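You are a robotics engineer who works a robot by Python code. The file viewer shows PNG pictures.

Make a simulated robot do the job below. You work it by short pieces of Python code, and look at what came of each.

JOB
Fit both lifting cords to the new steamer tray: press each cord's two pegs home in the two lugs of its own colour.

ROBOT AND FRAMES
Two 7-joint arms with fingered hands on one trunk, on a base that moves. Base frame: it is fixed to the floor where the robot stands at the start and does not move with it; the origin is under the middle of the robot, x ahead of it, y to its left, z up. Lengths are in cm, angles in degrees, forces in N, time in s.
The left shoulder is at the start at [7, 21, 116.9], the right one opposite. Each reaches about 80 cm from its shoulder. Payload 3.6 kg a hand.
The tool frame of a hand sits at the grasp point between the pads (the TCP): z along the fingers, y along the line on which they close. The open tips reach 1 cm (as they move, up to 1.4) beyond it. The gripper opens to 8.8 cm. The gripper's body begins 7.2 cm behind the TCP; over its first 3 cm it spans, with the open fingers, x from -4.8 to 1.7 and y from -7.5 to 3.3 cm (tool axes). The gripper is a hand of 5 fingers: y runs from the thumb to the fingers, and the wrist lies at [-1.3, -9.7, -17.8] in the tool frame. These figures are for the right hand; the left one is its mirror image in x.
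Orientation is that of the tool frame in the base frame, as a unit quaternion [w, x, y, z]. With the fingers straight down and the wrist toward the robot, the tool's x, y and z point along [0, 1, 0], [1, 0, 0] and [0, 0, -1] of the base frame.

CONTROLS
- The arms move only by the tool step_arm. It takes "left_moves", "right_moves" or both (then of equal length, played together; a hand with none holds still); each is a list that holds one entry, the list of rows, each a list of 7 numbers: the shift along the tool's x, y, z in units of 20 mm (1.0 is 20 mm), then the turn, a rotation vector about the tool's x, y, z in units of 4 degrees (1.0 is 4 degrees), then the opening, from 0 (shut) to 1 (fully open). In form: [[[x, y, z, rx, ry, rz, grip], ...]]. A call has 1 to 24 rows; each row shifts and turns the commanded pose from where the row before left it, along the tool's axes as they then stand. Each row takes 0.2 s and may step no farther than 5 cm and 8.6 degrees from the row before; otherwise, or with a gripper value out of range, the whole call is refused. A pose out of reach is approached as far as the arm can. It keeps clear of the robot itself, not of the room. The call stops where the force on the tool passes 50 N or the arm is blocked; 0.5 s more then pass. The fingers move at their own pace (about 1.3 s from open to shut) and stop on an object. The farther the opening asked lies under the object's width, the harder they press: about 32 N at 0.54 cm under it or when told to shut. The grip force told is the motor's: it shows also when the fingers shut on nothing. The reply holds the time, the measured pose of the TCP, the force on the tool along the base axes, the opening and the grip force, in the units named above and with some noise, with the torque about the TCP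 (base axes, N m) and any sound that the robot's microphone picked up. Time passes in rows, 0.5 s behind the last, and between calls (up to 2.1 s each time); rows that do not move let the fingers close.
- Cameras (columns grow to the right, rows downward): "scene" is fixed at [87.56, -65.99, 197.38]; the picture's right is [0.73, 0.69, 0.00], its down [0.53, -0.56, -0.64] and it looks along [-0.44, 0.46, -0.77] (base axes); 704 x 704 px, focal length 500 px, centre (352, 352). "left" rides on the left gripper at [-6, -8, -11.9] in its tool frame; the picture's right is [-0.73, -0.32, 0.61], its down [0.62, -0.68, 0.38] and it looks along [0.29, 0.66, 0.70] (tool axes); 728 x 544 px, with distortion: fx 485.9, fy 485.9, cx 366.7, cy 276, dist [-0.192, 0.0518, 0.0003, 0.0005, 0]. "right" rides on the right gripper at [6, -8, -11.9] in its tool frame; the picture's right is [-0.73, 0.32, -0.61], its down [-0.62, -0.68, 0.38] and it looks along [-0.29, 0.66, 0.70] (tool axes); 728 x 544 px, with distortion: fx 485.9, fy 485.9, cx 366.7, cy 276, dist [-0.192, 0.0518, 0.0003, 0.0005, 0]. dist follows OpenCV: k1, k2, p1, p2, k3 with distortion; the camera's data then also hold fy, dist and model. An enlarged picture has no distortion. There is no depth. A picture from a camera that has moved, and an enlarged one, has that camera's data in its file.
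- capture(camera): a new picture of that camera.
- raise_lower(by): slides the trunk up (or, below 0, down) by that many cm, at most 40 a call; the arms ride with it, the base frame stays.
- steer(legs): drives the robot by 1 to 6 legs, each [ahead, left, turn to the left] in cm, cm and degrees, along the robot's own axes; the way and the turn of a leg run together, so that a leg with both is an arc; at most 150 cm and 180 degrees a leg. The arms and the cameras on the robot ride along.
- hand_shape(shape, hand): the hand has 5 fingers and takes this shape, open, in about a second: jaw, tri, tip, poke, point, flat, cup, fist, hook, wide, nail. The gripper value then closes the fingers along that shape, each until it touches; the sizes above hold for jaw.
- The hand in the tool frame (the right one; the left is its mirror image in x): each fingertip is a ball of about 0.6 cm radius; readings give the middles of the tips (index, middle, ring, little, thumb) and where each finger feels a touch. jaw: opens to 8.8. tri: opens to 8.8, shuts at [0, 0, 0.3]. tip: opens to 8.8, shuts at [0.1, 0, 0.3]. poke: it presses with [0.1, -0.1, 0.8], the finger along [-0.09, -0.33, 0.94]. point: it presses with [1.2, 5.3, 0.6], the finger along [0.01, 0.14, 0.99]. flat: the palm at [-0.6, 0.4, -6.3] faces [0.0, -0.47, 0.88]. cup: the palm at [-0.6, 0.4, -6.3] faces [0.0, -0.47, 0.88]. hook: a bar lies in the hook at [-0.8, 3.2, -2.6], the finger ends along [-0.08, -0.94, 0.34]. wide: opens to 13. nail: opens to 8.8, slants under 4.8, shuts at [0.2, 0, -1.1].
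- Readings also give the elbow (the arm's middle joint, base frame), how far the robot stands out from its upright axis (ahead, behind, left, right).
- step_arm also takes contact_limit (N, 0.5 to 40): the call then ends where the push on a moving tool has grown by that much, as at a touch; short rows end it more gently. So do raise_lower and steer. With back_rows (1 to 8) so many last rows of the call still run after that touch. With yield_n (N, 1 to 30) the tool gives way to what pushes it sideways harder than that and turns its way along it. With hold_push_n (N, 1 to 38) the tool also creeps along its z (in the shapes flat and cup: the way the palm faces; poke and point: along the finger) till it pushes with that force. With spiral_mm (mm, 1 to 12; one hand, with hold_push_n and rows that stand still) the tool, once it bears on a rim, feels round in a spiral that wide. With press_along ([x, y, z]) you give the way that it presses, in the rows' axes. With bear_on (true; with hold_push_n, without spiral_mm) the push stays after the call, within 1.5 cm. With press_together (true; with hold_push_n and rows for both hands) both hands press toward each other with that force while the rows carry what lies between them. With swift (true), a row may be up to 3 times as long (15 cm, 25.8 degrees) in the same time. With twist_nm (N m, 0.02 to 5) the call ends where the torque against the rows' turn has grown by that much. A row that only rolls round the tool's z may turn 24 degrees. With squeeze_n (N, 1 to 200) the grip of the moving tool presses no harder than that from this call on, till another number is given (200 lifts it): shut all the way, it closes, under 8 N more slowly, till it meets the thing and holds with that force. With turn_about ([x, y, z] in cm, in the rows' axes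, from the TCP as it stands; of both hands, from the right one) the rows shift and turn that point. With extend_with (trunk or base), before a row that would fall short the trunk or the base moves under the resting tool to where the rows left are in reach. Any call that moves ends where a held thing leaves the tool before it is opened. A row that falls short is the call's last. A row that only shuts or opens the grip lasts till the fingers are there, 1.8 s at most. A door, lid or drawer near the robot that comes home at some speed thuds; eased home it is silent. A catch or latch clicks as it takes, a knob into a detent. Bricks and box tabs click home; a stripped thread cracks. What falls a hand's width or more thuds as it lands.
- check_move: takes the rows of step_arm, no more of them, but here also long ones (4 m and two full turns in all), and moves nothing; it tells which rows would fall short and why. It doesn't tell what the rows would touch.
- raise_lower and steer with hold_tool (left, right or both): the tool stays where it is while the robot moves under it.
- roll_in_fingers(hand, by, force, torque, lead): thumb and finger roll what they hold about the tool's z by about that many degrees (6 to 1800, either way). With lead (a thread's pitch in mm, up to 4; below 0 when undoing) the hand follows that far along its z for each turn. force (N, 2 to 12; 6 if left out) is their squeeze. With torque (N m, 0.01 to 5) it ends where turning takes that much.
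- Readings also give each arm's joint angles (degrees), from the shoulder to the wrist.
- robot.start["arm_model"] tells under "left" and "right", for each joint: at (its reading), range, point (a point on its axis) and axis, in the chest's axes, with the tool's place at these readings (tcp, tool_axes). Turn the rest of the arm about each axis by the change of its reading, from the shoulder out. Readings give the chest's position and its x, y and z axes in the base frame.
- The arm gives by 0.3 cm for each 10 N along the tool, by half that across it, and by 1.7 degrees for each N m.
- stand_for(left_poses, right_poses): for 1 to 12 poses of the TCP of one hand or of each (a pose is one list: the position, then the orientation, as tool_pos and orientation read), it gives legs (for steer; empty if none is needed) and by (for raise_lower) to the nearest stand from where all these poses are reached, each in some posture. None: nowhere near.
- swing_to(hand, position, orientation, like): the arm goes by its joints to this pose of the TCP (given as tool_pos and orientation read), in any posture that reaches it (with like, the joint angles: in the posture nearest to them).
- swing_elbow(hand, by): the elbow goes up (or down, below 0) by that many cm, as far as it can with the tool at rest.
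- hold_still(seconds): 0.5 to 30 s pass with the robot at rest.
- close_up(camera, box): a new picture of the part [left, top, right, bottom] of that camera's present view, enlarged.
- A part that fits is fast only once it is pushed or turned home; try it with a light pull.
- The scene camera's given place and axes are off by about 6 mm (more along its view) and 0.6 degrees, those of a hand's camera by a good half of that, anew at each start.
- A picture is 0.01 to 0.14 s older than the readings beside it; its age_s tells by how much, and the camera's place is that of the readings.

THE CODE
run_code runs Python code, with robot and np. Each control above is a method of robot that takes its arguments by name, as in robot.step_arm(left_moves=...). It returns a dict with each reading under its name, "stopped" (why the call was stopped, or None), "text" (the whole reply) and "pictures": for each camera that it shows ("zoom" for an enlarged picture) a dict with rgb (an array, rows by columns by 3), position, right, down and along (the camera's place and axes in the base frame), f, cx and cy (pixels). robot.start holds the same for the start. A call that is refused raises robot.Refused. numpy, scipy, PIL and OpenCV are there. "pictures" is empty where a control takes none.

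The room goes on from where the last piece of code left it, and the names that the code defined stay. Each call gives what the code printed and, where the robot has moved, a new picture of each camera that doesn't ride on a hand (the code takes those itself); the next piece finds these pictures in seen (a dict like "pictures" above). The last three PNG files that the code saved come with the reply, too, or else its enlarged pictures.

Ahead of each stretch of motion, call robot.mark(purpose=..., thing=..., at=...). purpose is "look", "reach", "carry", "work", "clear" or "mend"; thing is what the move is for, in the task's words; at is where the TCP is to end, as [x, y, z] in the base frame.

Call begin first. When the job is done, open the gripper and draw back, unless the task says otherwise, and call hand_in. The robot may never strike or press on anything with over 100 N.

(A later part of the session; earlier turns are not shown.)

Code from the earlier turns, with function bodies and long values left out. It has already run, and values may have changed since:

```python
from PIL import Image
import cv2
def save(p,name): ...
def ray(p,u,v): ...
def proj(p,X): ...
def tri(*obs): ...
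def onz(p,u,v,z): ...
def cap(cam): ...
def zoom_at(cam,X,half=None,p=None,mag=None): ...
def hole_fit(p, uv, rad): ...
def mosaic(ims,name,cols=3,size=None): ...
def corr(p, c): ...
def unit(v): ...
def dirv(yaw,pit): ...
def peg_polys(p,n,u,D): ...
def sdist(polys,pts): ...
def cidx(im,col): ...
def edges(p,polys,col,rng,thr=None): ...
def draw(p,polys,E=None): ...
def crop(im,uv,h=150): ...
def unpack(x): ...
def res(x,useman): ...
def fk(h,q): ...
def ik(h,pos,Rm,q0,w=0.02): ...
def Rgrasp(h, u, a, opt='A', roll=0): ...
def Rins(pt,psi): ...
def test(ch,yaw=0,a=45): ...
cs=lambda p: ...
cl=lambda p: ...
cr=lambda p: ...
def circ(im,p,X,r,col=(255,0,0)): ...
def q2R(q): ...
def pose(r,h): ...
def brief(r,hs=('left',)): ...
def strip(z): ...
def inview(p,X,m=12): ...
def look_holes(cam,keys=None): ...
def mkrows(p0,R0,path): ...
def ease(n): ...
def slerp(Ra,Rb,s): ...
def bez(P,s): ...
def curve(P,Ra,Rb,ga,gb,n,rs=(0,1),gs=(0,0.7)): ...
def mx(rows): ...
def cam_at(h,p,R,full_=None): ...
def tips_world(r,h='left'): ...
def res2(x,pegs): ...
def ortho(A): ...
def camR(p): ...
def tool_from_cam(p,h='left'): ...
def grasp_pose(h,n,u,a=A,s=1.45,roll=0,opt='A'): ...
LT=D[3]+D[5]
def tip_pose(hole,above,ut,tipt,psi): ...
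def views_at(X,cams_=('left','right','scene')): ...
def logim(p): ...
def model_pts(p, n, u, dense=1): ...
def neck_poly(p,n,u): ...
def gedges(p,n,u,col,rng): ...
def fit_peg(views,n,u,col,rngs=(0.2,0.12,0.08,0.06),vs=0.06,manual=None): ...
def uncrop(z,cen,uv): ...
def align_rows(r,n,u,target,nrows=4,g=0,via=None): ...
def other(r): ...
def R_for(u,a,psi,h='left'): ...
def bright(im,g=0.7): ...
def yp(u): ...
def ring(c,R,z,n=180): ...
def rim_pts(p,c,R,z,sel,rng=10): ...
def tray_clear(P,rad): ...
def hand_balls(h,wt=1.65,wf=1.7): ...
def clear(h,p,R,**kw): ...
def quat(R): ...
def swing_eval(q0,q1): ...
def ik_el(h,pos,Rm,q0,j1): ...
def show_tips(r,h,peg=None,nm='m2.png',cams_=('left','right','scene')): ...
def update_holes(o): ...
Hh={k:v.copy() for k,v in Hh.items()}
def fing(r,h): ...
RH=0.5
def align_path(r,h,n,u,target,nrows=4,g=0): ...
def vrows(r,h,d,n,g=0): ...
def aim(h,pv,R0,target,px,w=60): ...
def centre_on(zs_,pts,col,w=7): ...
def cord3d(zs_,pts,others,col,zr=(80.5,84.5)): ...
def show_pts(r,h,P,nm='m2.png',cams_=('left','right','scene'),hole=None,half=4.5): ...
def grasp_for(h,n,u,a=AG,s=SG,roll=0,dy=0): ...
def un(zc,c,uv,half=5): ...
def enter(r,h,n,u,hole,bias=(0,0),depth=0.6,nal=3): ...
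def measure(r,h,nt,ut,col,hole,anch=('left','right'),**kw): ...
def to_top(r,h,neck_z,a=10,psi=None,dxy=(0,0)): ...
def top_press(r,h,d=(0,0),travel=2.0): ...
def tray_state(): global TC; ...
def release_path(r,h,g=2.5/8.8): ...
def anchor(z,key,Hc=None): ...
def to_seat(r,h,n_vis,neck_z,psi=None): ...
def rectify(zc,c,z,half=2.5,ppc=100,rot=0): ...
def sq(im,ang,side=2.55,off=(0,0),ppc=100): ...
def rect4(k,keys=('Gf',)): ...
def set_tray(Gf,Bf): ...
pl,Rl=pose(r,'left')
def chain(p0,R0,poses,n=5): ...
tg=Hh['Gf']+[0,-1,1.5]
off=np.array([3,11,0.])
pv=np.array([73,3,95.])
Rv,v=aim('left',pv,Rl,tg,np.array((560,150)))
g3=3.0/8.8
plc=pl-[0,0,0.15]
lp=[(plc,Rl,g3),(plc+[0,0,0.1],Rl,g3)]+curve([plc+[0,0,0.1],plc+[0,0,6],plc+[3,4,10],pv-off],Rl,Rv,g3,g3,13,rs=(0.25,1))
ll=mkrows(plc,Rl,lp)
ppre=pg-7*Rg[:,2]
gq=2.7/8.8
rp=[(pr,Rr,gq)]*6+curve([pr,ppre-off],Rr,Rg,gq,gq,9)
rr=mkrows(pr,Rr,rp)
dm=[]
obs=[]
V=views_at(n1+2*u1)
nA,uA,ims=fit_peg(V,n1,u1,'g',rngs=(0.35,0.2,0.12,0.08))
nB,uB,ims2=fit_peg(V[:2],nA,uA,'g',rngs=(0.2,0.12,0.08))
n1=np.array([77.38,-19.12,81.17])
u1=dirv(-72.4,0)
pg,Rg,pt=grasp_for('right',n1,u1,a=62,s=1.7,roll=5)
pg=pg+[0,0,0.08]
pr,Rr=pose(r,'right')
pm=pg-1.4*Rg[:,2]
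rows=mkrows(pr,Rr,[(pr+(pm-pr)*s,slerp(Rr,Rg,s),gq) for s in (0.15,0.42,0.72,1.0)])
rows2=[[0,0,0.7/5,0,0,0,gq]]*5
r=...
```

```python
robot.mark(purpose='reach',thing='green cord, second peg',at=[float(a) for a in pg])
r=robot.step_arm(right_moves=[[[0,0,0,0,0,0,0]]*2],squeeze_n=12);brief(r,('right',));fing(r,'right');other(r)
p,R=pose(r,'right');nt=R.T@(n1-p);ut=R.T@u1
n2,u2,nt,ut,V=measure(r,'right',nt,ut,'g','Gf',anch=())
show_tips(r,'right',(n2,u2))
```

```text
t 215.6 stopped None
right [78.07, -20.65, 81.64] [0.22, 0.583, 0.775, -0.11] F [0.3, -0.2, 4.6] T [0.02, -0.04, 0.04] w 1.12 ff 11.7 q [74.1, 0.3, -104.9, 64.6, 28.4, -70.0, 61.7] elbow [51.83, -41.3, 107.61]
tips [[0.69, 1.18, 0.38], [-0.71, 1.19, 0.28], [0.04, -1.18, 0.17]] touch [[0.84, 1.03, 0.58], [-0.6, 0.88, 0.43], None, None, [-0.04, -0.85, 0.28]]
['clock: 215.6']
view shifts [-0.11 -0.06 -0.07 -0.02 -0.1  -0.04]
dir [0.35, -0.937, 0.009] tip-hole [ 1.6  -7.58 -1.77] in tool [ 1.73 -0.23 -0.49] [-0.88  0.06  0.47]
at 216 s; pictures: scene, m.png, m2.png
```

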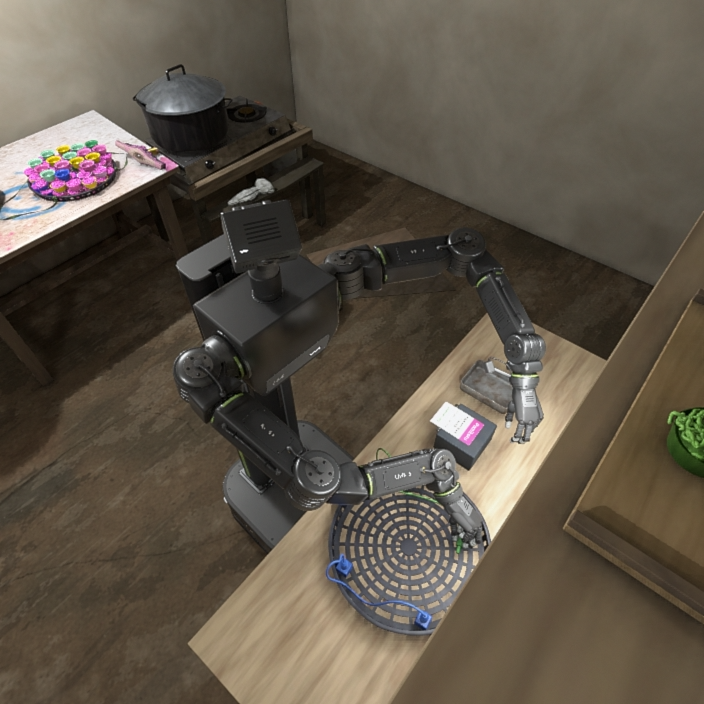

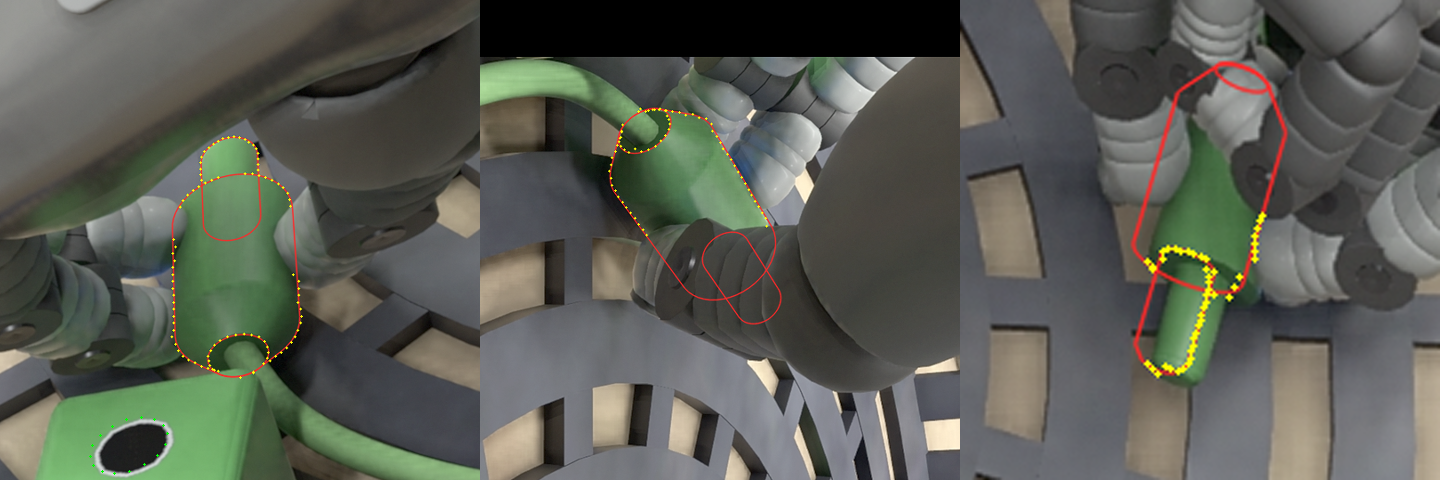

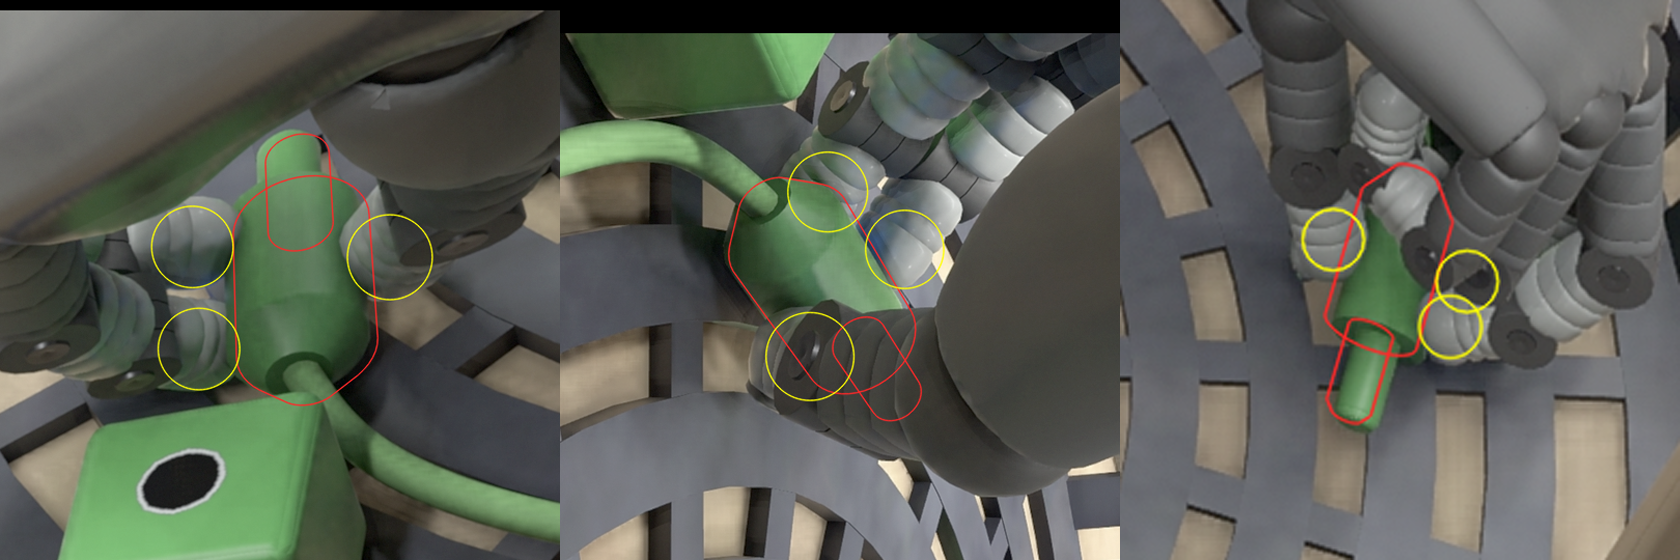

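```python
nt=np.array([1.73,-0.1,-0.49]);ut=unit(np.array([-0.88,0.03,0.47]))
pr,Rr=pose(r,'right');prc=pr-[0,0,0.14]
pi,Ri=tip_pose(Hh['Gf'],1.4,ut,nt+LT*ut,0)
N=17;ss=np.linspace(0,1,N+1)[1:]
def trap(t,a=0.2):
    v=1/(1-a);return np.where(t<a,v*t*t/(2*a),np.where(t>1-a,1-v*(1-t)**2/(2*a),v*(t-a/2)))
path=[(bez([prc,prc+[0,0,6],pi+[0,-2,2.0],pi],float(trap(t))),slerp(Rr,Ri,float(trap(np.clip((t-0.09)/0.91,0,1),0.15))),0) for t in ss]
rows=mkrows(prc,Rr,path);print(mx(rows),robot.check_move(right_moves=[rows])['text'].split('\n')[0])
print([round(float(tray_clear(np.array([q[0]+q[1]@(nt+LT*ut)]),0.4)[0]),1) for q in path]);print([min(clear('right',q[0],q[1],wt=1.2,wf=1.2).values()) for q in path])
robot.mark(purpose='carry',thing='green cord, second peg',at=[float(a) for a in pi])
if mx(rows)[1]<8.55:
    r=robot.step_arm(right_moves=[rows]);brief(r,('right',));fing(r,'right');other(r)
    p,R=pose(r,'right');show_tips(r,'right',(p+R@nt,R@ut))
    mosaic([cap('left')[0]['rgb'],cap('right')[0]['rgb']],'a.png',2)
```

```text
(np.float64(1.06), np.float64(6.92)) every row is in reach
[0.4, 1.0, 1.7, 2.5, 3.1, 3.6, 4.0, 4.3, 3.9, 3.4, 2.9, 2.3, 1.8, 1.5, 1.2, 1.1, 1.0]
[0.14, 0.7, 1.61, 2.09, 2.36, 2.78, 3.25, 3.69, 4.06, 4.18, 4.1, 3.94, 3.72, 3.44, 3.16, 2.96, 2.89]
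t 219.5 stopped None
right [77.27, -16.14, 87.32] [-0.375, 0.61, 0.602, 0.354] F [-0.2, -0.5, -0.5] T [0.03, -0.02, 0.06] w 1.1 ff 8.9 q [56.6, 22.9, -77.8, 75.0, 56.8, -13.6, 77.9] elbow [47.9, -53.22, 101.16]
tips [[0.59, 1.04, 0.41], [-0.68, 1.11, 0.3], [0.04, -1.18, 0.17]] touch [[0.62, 0.72, 0.32], [-0.61, 0.65, 0.53], None, None, [0.11, -0.81, 0.27]]
['clock: 219.5']
at 222 s; pictures: scene, m2.png, a.png
```

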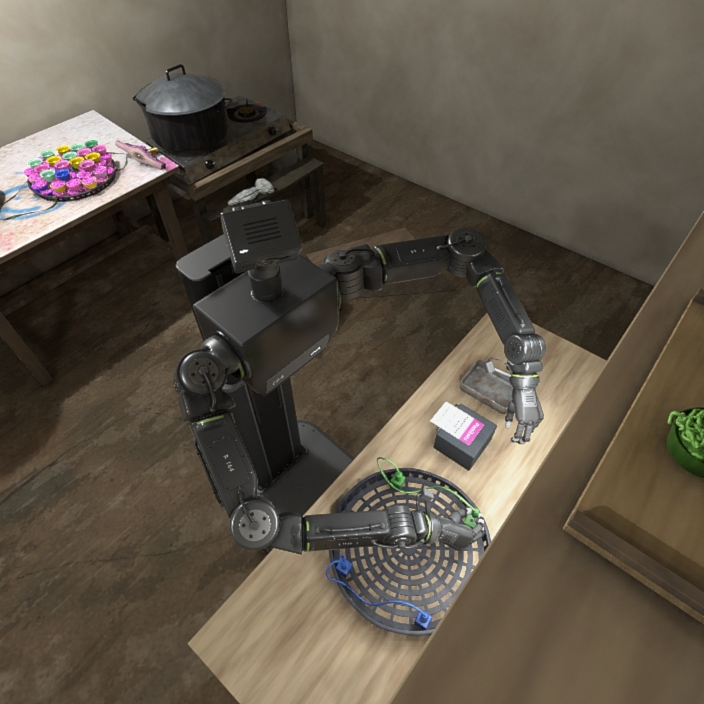

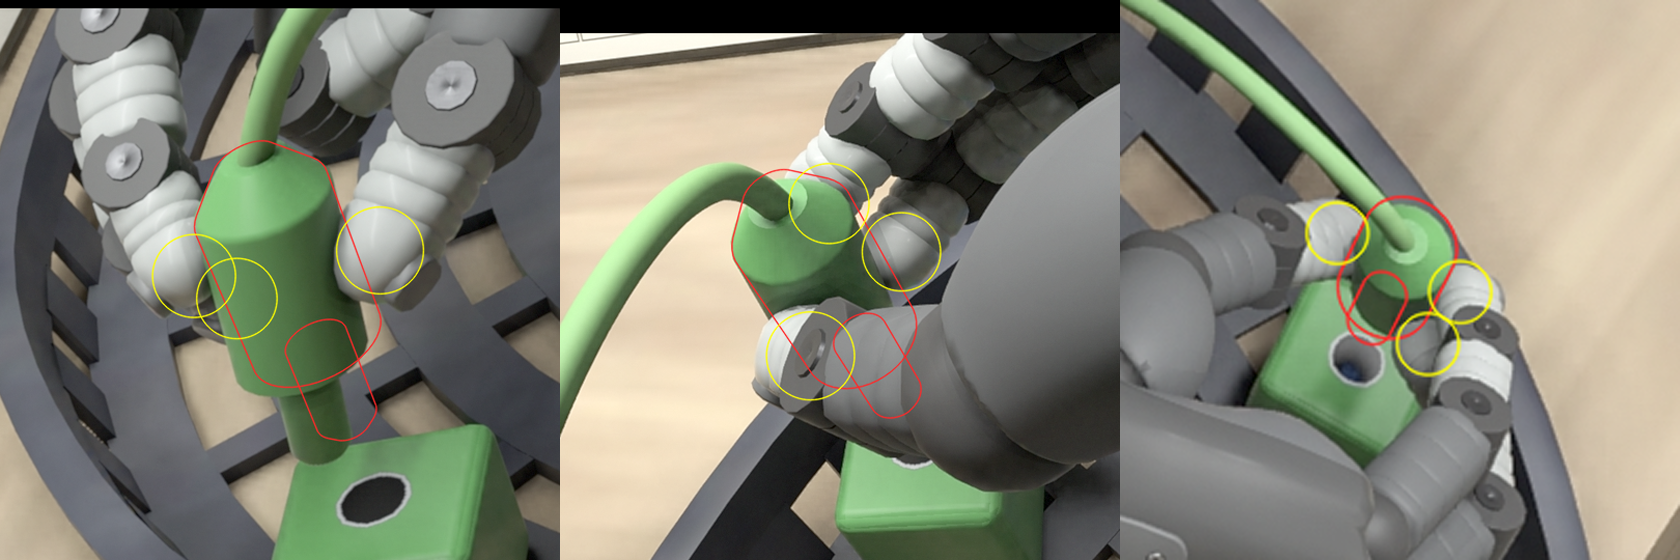

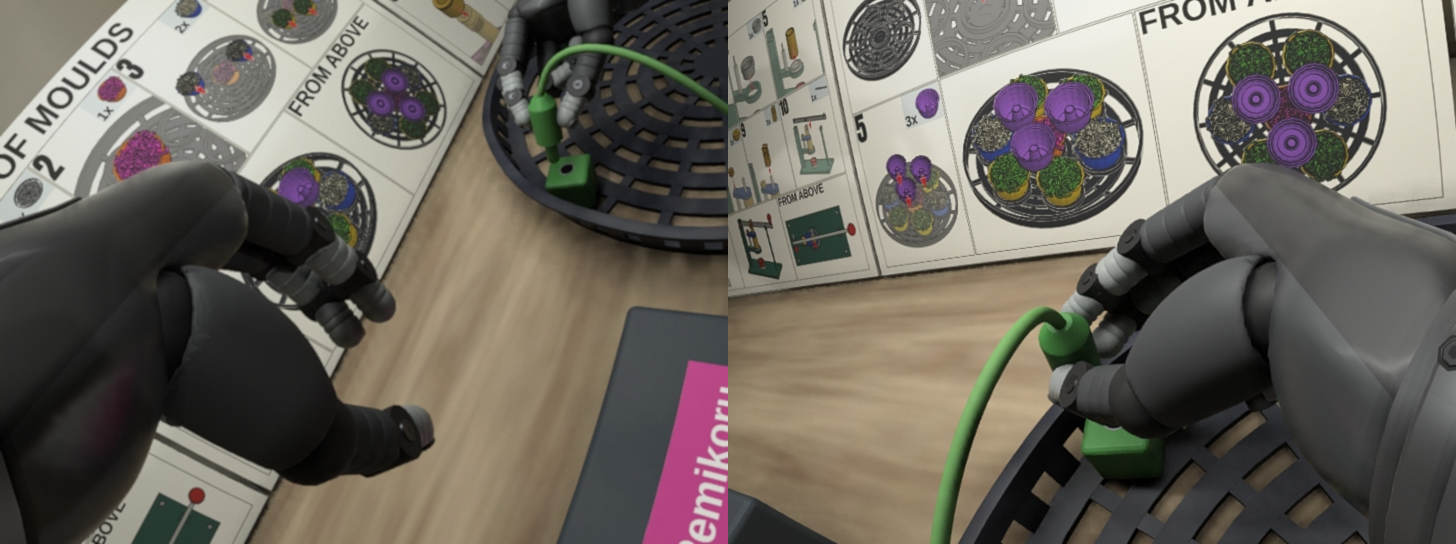

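```python
ut0=unit(ut+np.array([0.03,0.13,0.03]));nt0=nt+np.array([-0.15,-0.1,0.05])
n2,u2,nt2,ut2,V=measure(r,'right',nt0,ut0,'g','Gf',anch=('left','scene'),rngs=(0.3,0.2,0.12,0.08,0.06))
print(np.degrees(np.arccos(-u2[2])))
```

```text
anchor left ([0.07, 0.03], 1.0); anchor scene ([-0.05, -0.03], 0.87); view shifts [-0.04 -0.01 -0.04  0.03 -0.03  0.05]
dir [0.156, 0.102, -0.982] tip-hole [0.6  0.35 1.37] in tool [ 1.55 -0.08 -0.52] [-0.82  0.19  0.55]
10.753792482852356
at 223 s; pictures: m.png
```

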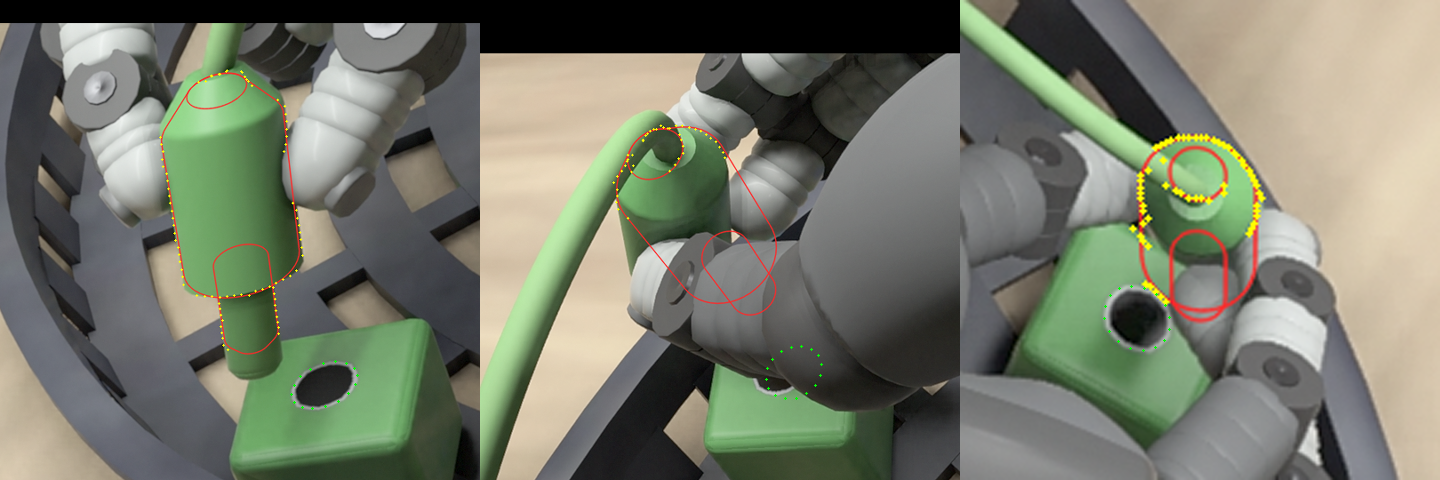

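```python
p,R=pose(r,'right')
V=views_at(p+[0.3,0.5,-0.8])
mosaic([cv2.resize(crop(bright(z['rgb']),proj(z,p+[0.3,0.5,-0.8]),int(min(270,3.8*z['f']/((p-z['position'])@z['along'])))),(600,600),interpolation=cv2.INTER_CUBIC) for z in V],'a.png',3)
a_=np.radians(36);ut0=unit(np.array([-np.sin(a_),0.25,np.cos(a_)]));nt0=np.array([0.1,0.1,0.3])-1.6*ut0
n2,u2,nt2,ut2,V=measure(r,'right',nt0,ut0,'g','Gf',anch=('left','scene'),rngs=(0.3,0.2,0.12,0.08,0.06))
print(np.degrees(np.arccos(-u2[2])))
```

```text
anchor left ([0.07, 0.03], 1.0); anchor scene ([-0.05, -0.03], 0.87); view shifts [-0.13 -0.04  0.04  0.13 -0.01 -0.02]
dir [-0.031, 0.455, -0.89] tip-hole [-0.15  1.53  1.74] in tool [ 1.3   0.04 -0.89] [-0.57 -0.    0.82]
27.13318395401614
at 223 s; pictures: a.png, m.png
```

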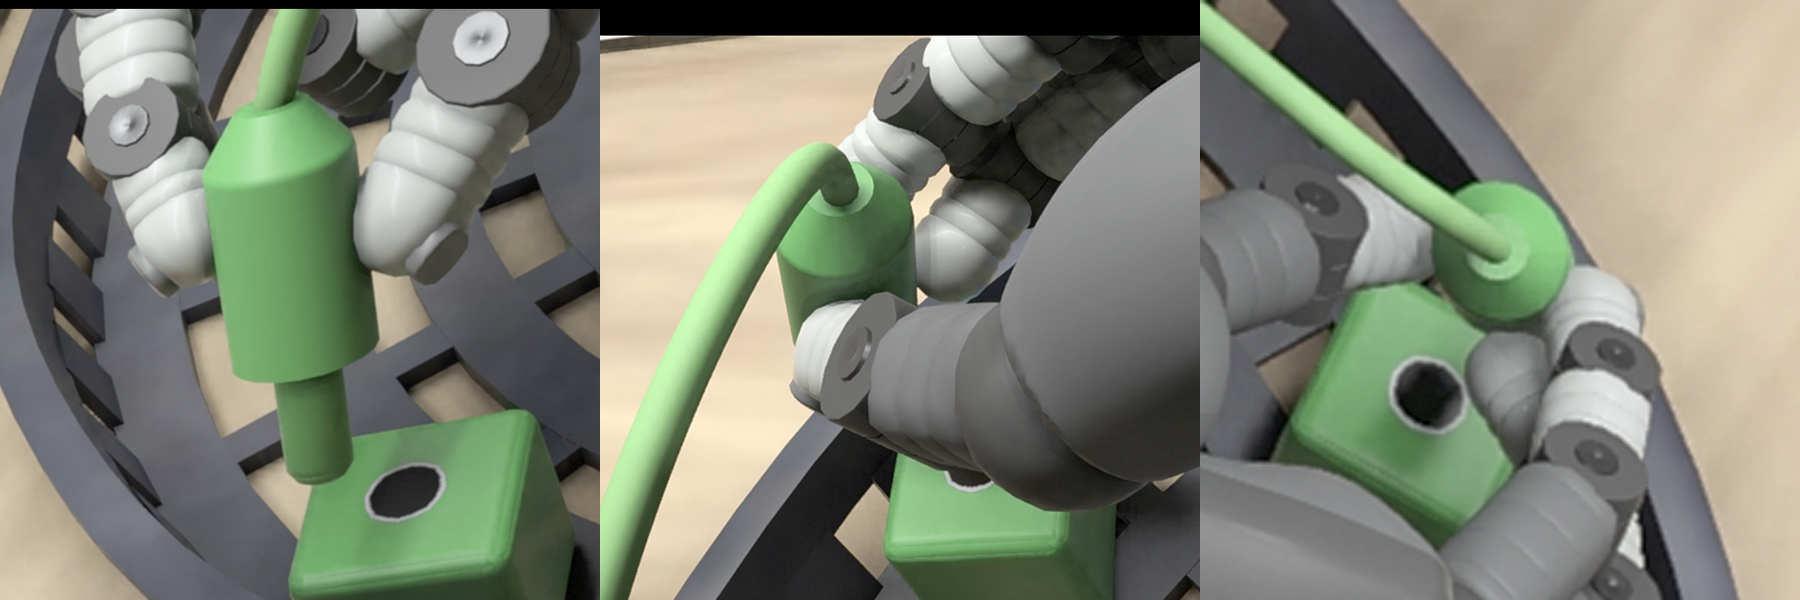

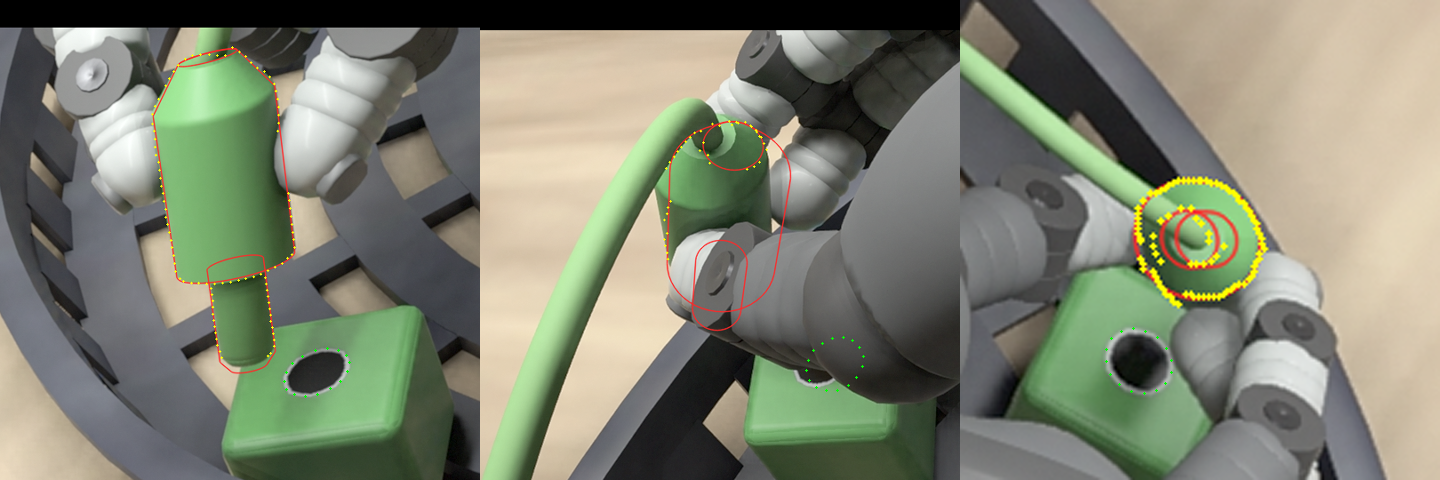

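```python
zr=views_at(Hh['Gf']+[0,0,2],('right',))[0]
ims=[sq(rectify(zr,Hh['Gf'],83.05),11.5)]
for z in views_at(Hh['Gf'],('left','scene')): ims.append(sq(rectify(z,Hh['Gf'],83.05),11.5))
mosaic(ims,'a.png',3)
```

```text
at 223 s; pictures: a.png
```

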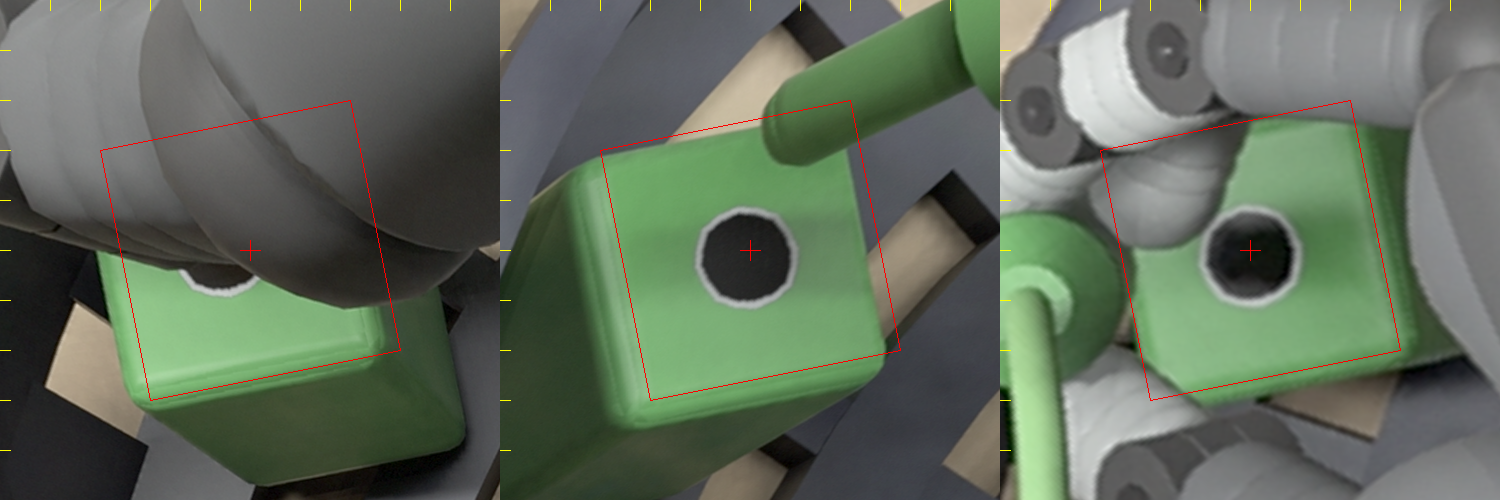

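```python
def measure2(r,h,n0,u0,hole,rshift,col='g',**kw):
    V=[]
    for c in ('left','right','scene'):
        for z in views_at(n0+3*u0,(c,)):
            if c=='right': z=dict(z);z['position']=z['position']+rshift
            else: z,info=anchor(z,hole);print('anchor',c,info,end='; ')
            V.append(z)
    n,u,ims=fit_peg(V,n0,u0,col,**kw)
    for z,im in zip(V,ims):
        h_=int(min(3.6*z['f']/((n+1.8*u-z['position'])@z['along']),270));c=np.round(proj(z,n+2.6*u))
        for q in proj(z,ring(Hh[hole],RH,Hh[hole][2],16)[0]): cv2.circle(im,tuple(np.round((q-c)*240/h_+240).astype(int)),1,(0,255,0),-1)
    mosaic(ims,'m.png',3);p,R=pose(r,h)
    print('dir',np.round(u,3).tolist(),'tip-hole',n+LT*u-Hh[hole],'in tool',R.T@(n-p),R.T@u)
    return n,u,V
rsh=np.array([-0.03,-0.28,0])
n2,u2,V=measure2(r,'right',n2,unit(np.array([-0.06,0.46,-0.885])),'Gf',rsh,rngs=(0.15,0.1,0.07,0.05))
n2,u2,V=measure2(r,'right',n2,u2,'Gf',rsh,rngs=(0.1,0.07,0.05))
```

```text
anchor left ([0.07, 0.03], 1.0); anchor scene ([-0.05, -0.03], 0.87); view shifts [-0.07 -0.03  0.02  0.06 -0.01 -0.02]
dir [-0.031, 0.42, -0.907] tip-hole [-0.09  1.44  1.74] in tool [ 1.41  0.09 -0.86] [-0.61 -0.    0.8 ]
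anchor left ([0.07, 0.03], 1.0); anchor scene ([-0.05, -0.03], 0.87); view shifts [-0.05 -0.01  0.01  0.05 -0.    0.01]
dir [0.003, 0.389, -0.921] tip-hole [0.03 1.32 1.72] in tool [ 1.46  0.05 -0.86] [-0.63  0.03  0.77]
at 223 s; pictures: m.png
```

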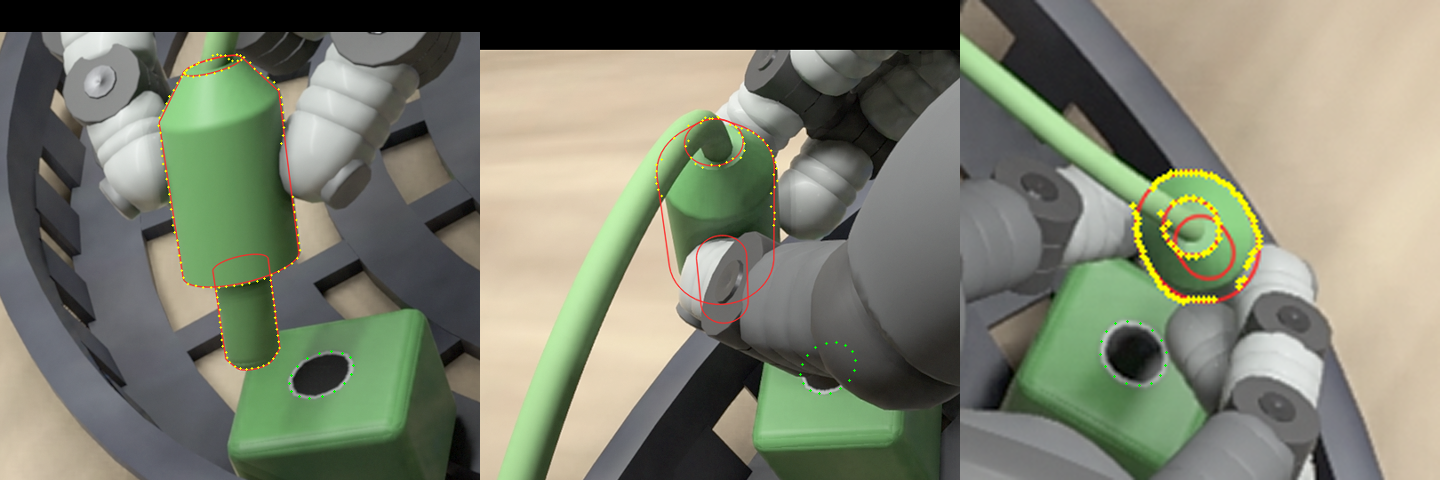

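```python
u2=unit(np.array([-0.015,0.405,-0.914]));n2=Hh['Gf']+[-0.03,1.38,1.73]-LT*u2
p,R,path=align_path(r,'right',n2,u2,Hh['Gf']+[0,0,0.6],6)
rows=mkrows(p,R,path);print(mx(rows),robot.check_move(right_moves=[rows])['text'].split('\n')[0])
nt,ut=R.T@(n2-p),R.T@u2
robot.mark(purpose='carry',thing='green cord, second peg',at=[float(a) for a in path[-1][0]])
r=robot.step_arm(right_moves=[rows]);brief(r,('right',));fing(r,'right');other(r)
p,R=pose(r,'right')
ims=[sq(rectify(z,Hh['Gf'],83.05),11.5) for z in views_at(Hh['Gf']+[0,0,1])];mosaic(ims,'a.png',3)
n3,u3,V=measure2(r,'right',p+R@nt,R@ut,'Gf',rsh,rngs=(0.25,0.15,0.1,0.07,0.05))
```

```text
(np.float64(0.15), np.float64(5.91)) every row is in reach
t 225.1 stopped None
right [77.26, -16.24, 86.74] [-0.233, 0.67, 0.667, 0.227] F [0.0, 0.1, 0.2] T [0.02, -0.06, -0.01] w 0.98 ff 8.1 q [62.4, 19.4, -79.0, 78.7, 41.4, -39.1, 82.9] elbow [49.5, -51.68, 103.33]
tips [[0.67, 1.23, 0.38], [-0.78, 0.94, 0.18], [-0.04, -1.1, 0.22]] touch [[0.73, 0.89, 0.4], [-0.45, 0.64, 0.72], None, None, [0.2, -0.75, 0.29]]
['clock: 225.1']
anchor left ([0.09, 0.03], 0.92); anchor scene ('no', ([0.43, -0.4], 0.2)); view shifts [-0.07  0.01  0.02  0.03 -0.04 -0.01]
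dir [0.026, 0.016, -1.0] tip-hole [0.06 0.09 0.52] in tool [ 1.28  0.03 -0.82] [-0.6   0.03  0.8 ]
at 225 s; pictures: scene, a.png, m.png
```

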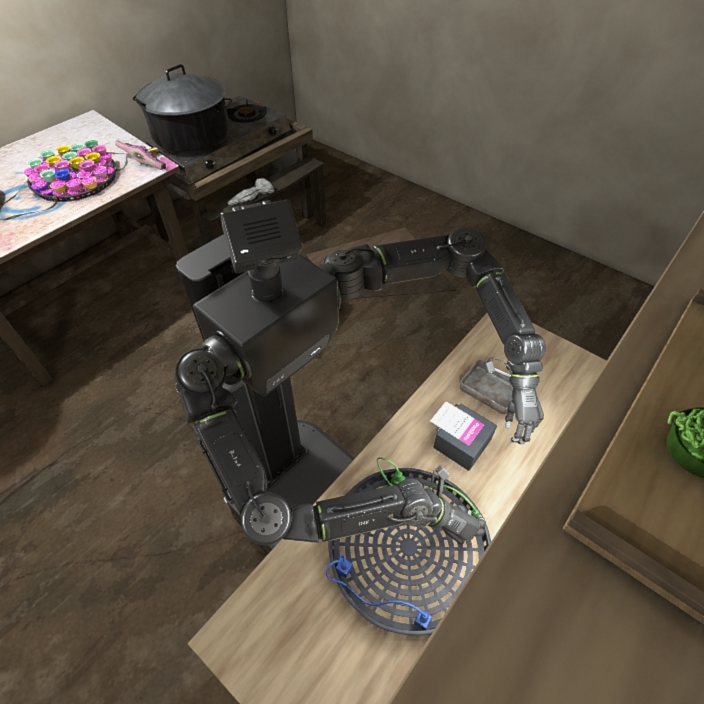

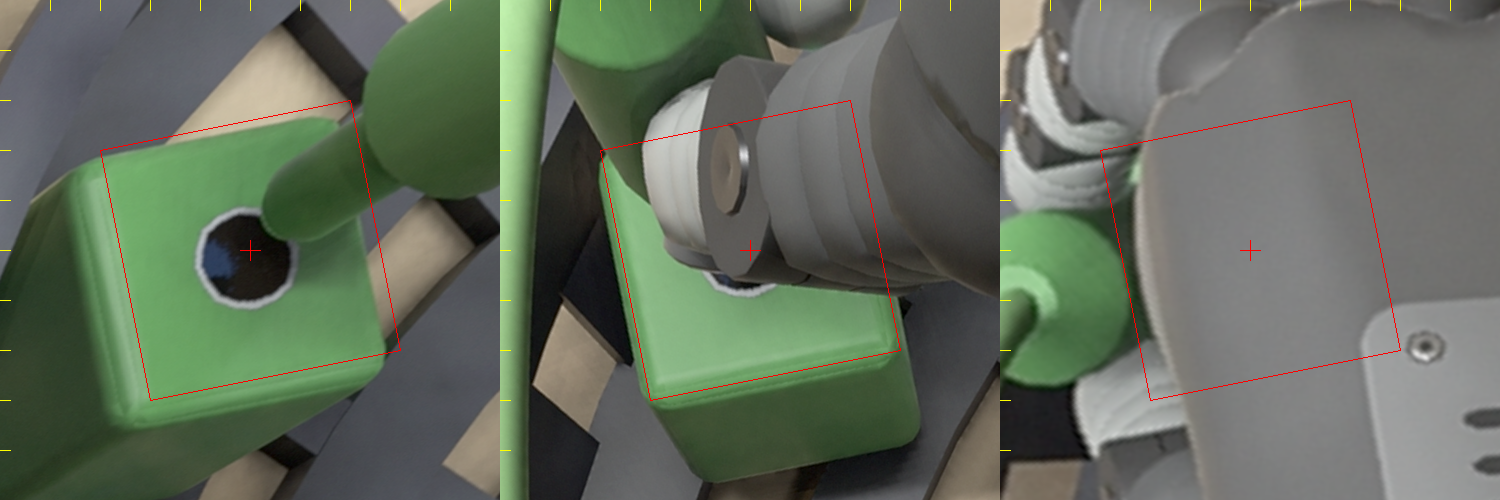

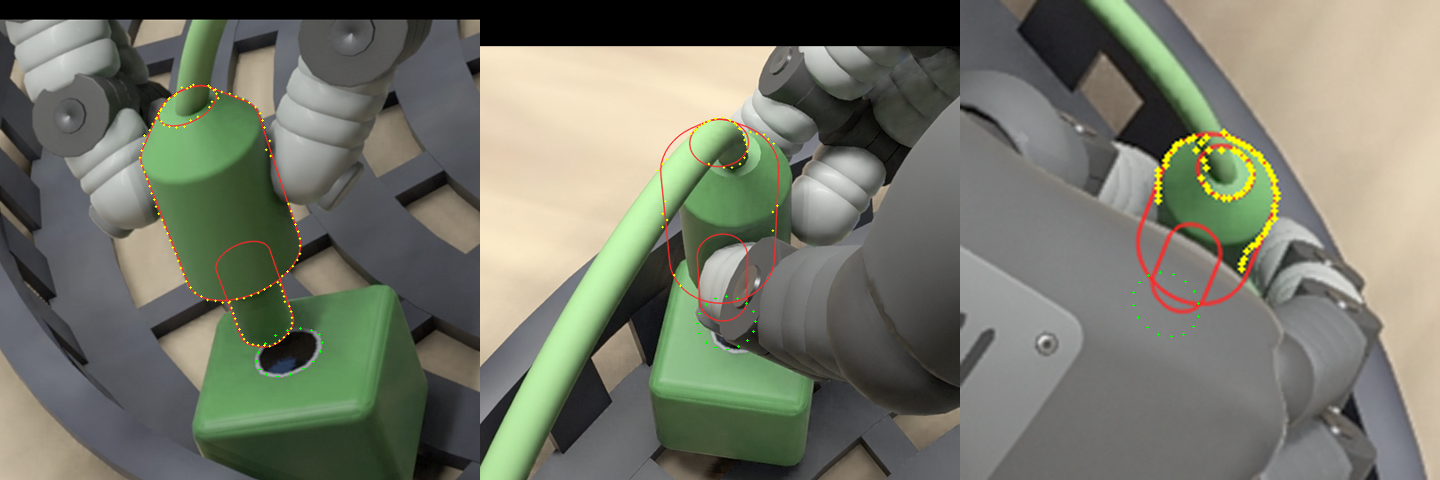

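```python
n4,u4,V=measure2(r,'right',n3+[0,-0.1,0],u3,'Gf',np.array([-0.03,-0.09,0]),rngs=(0.12,0.08,0.06,0.05))
ims=[sq(rectify(z,Hh['Gf'],83.05),11.5) for z in V[:2]]
for im in ims: cv2.circle(im,(250,250),50,(255,255,0),1)
mosaic(ims,'a.png',2)
```

```text
anchor left ([0.09, 0.03], 0.95); anchor scene ('no', ([0.45, -0.37], 0.18)); view shifts [-0.09 -0.    0.03  0.07 -0.02 -0.02]
dir [0.027, 0.012, -1.0] tip-hole [0.06 0.07 0.49] in tool [ 1.26  0.02 -0.8 ] [-0.61  0.04  0.8 ]
at 225 s; pictures: m.png, a.png
```

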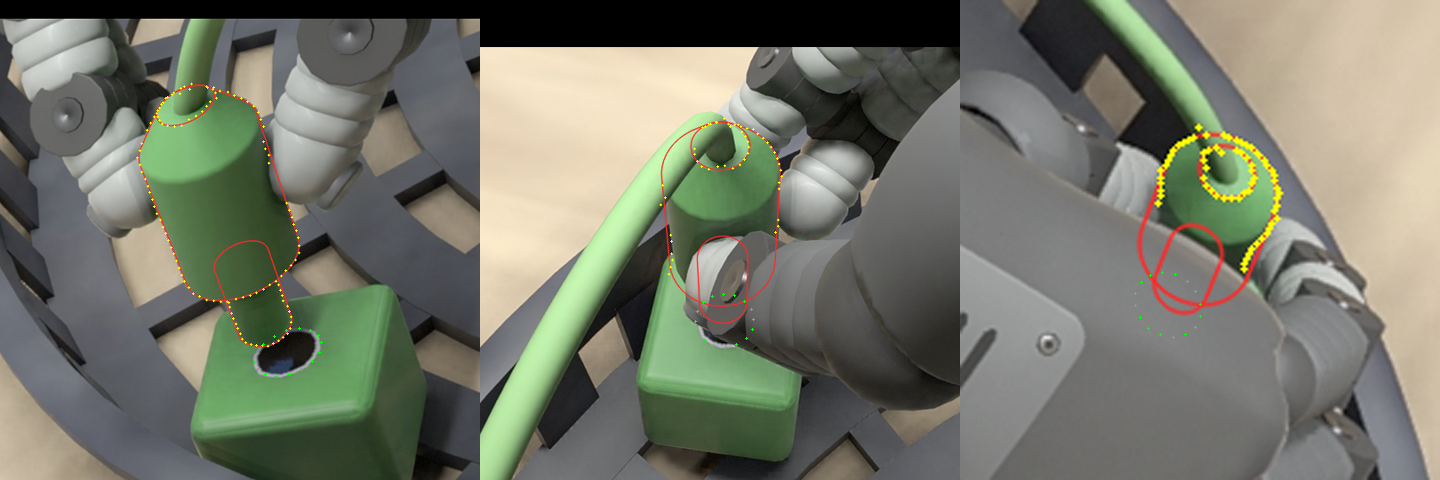

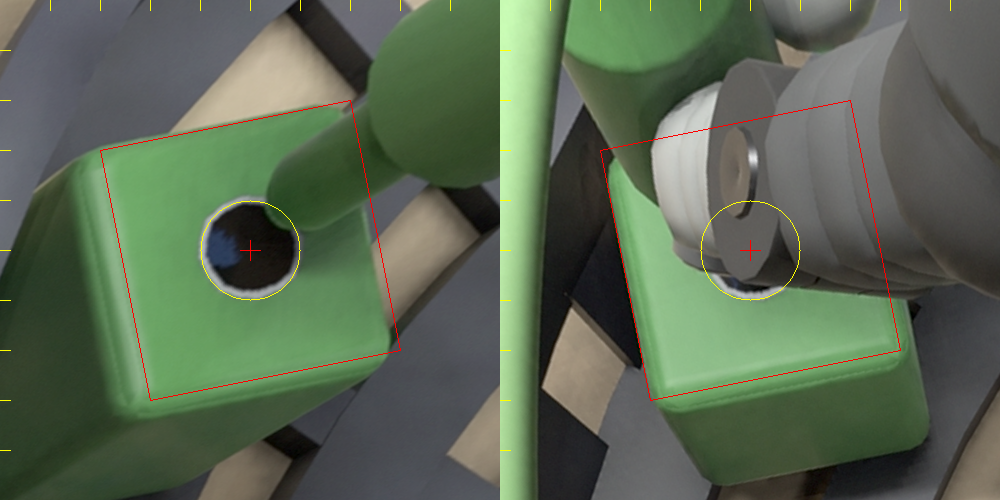

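```python
rows,pe=enter(r,'right',n4,u4,'Gf',bias=(-0.04,-0.02),depth=0.6,nal=3)
p,R=pose(r,'right');nt,ut=R.T@(n4-p),R.T@u4
robot.mark(purpose='work',thing='green cord, second peg',at=[float(a) for a in pe])
r=robot.step_arm(right_moves=[rows],contact_limit=4.5);brief(r,('right',));fing(r,'right');other(r)
p,R=pose(r,'right')
show_pts(r,'right',[p+R@nt,p+R@(nt+3*ut)],hole='Gf')
```

```text
t 227.4 stopped stopped in row 7 (right hand): the force on the tool changed by as much as was asked; the commanded pose now lies on the row's line, as far along as the tool got
right [77.29, -16.43, 85.94] [-0.242, 0.676, 0.663, 0.213] F [-0.3, -0.6, 1.3] T [-0.01, -0.01, 0.02] w 0.94 ff 11.9 q [62.6, 18.7, -79.3, 76.8, 44.5, -39.5, 80.9] elbow [49.87, -51.11, 103.62]
tips [[0.78, 1.22, 0.35], [-0.73, 0.83, 0.35], [-0.05, -0.92, 0.16]] touch [[0.76, 0.94, 0.4], [-0.42, 0.68, 0.85], None, None, [0.24, -0.68, 0.26]]
['clock: 227.4', "stopped in row 7 (right hand): the force on the tool changed by as much as was asked; the commanded pose now lies on the row's line, as far along as the tool got"]
at 227 s; pictures: scene, m2.png
```

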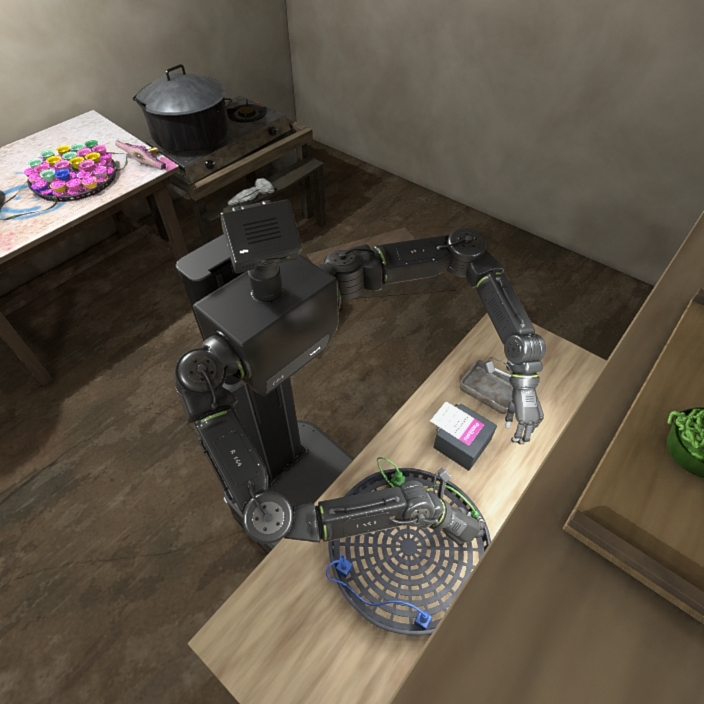

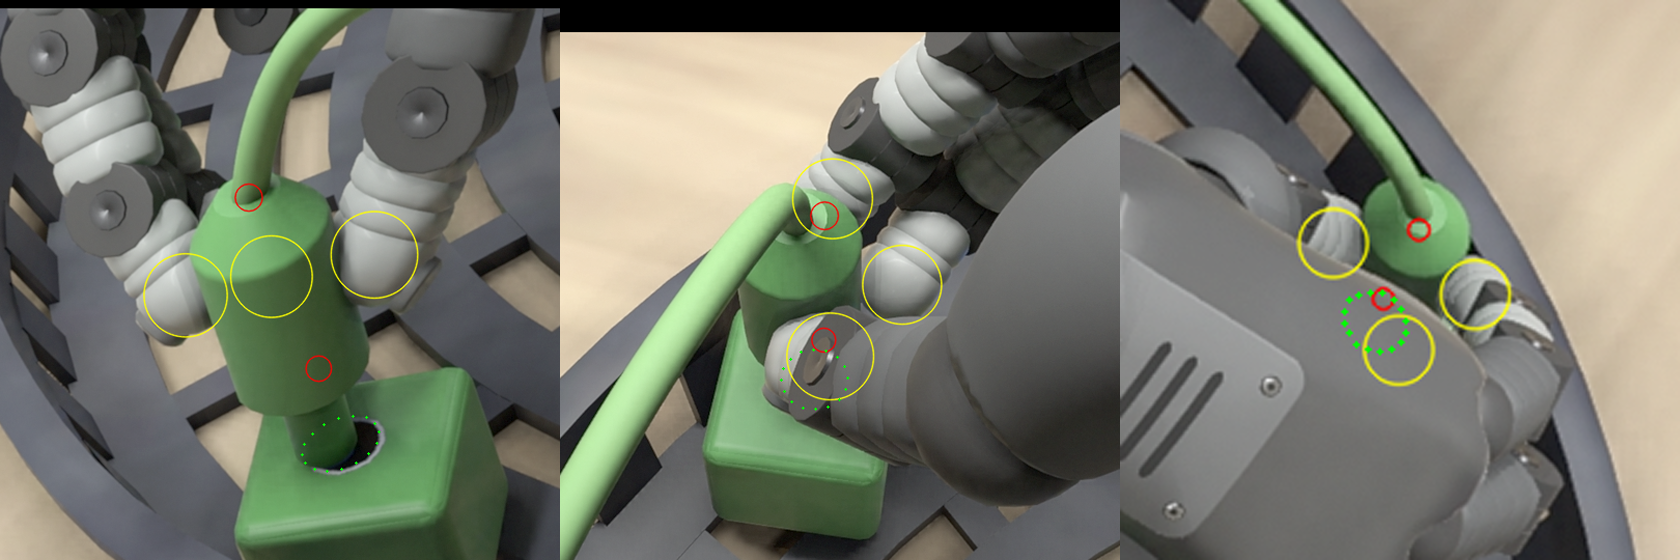

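```python
p,R=pose(r,'right')
n5,u5,V=measure2(r,'right',p+R@nt+[0,0.2,0.1],unit(R@ut+[0.02,0.06,0]),'Gf',np.array([-0.03,-0.09,0]),rngs=(0.2,0.12,0.08,0.06,0.05))
ims=[sq(rectify(z,Hh['Gf'],83.05),11.5) for z in views_at(Hh['Gf']+[0,0,1],('left','right'))]
for im in ims: cv2.circle(im,(250,250),50,(255,255,0),1)
mosaic(ims,'a.png',2)
z=zoom_at('left',Hh['Gf']+[0,0,1.5],mag=6);Image.fromarray(cv2.resize(crop(bright(z['rgb']),proj(cl(z),Hh['Gf']+[0,0,1.2]),170),(900,900),interpolation=cv2.INTER_CUBIC)).save('b.png')
```

```text
anchor left ([0.09, 0.04], 0.67); anchor scene ('no', ([-0.04, -0.25], 0.15)); view shifts [-0.1  -0.04 -0.02  0.09 -0.02  0.  ]
dir [0.053, 0.017, -0.998] tip-hole [ 0.13  0.11 -0.08] in tool [ 1.56 -0.12 -0.85] [-0.59  0.1   0.8 ]
at 227 s; pictures: m.png, a.png, b.png
```

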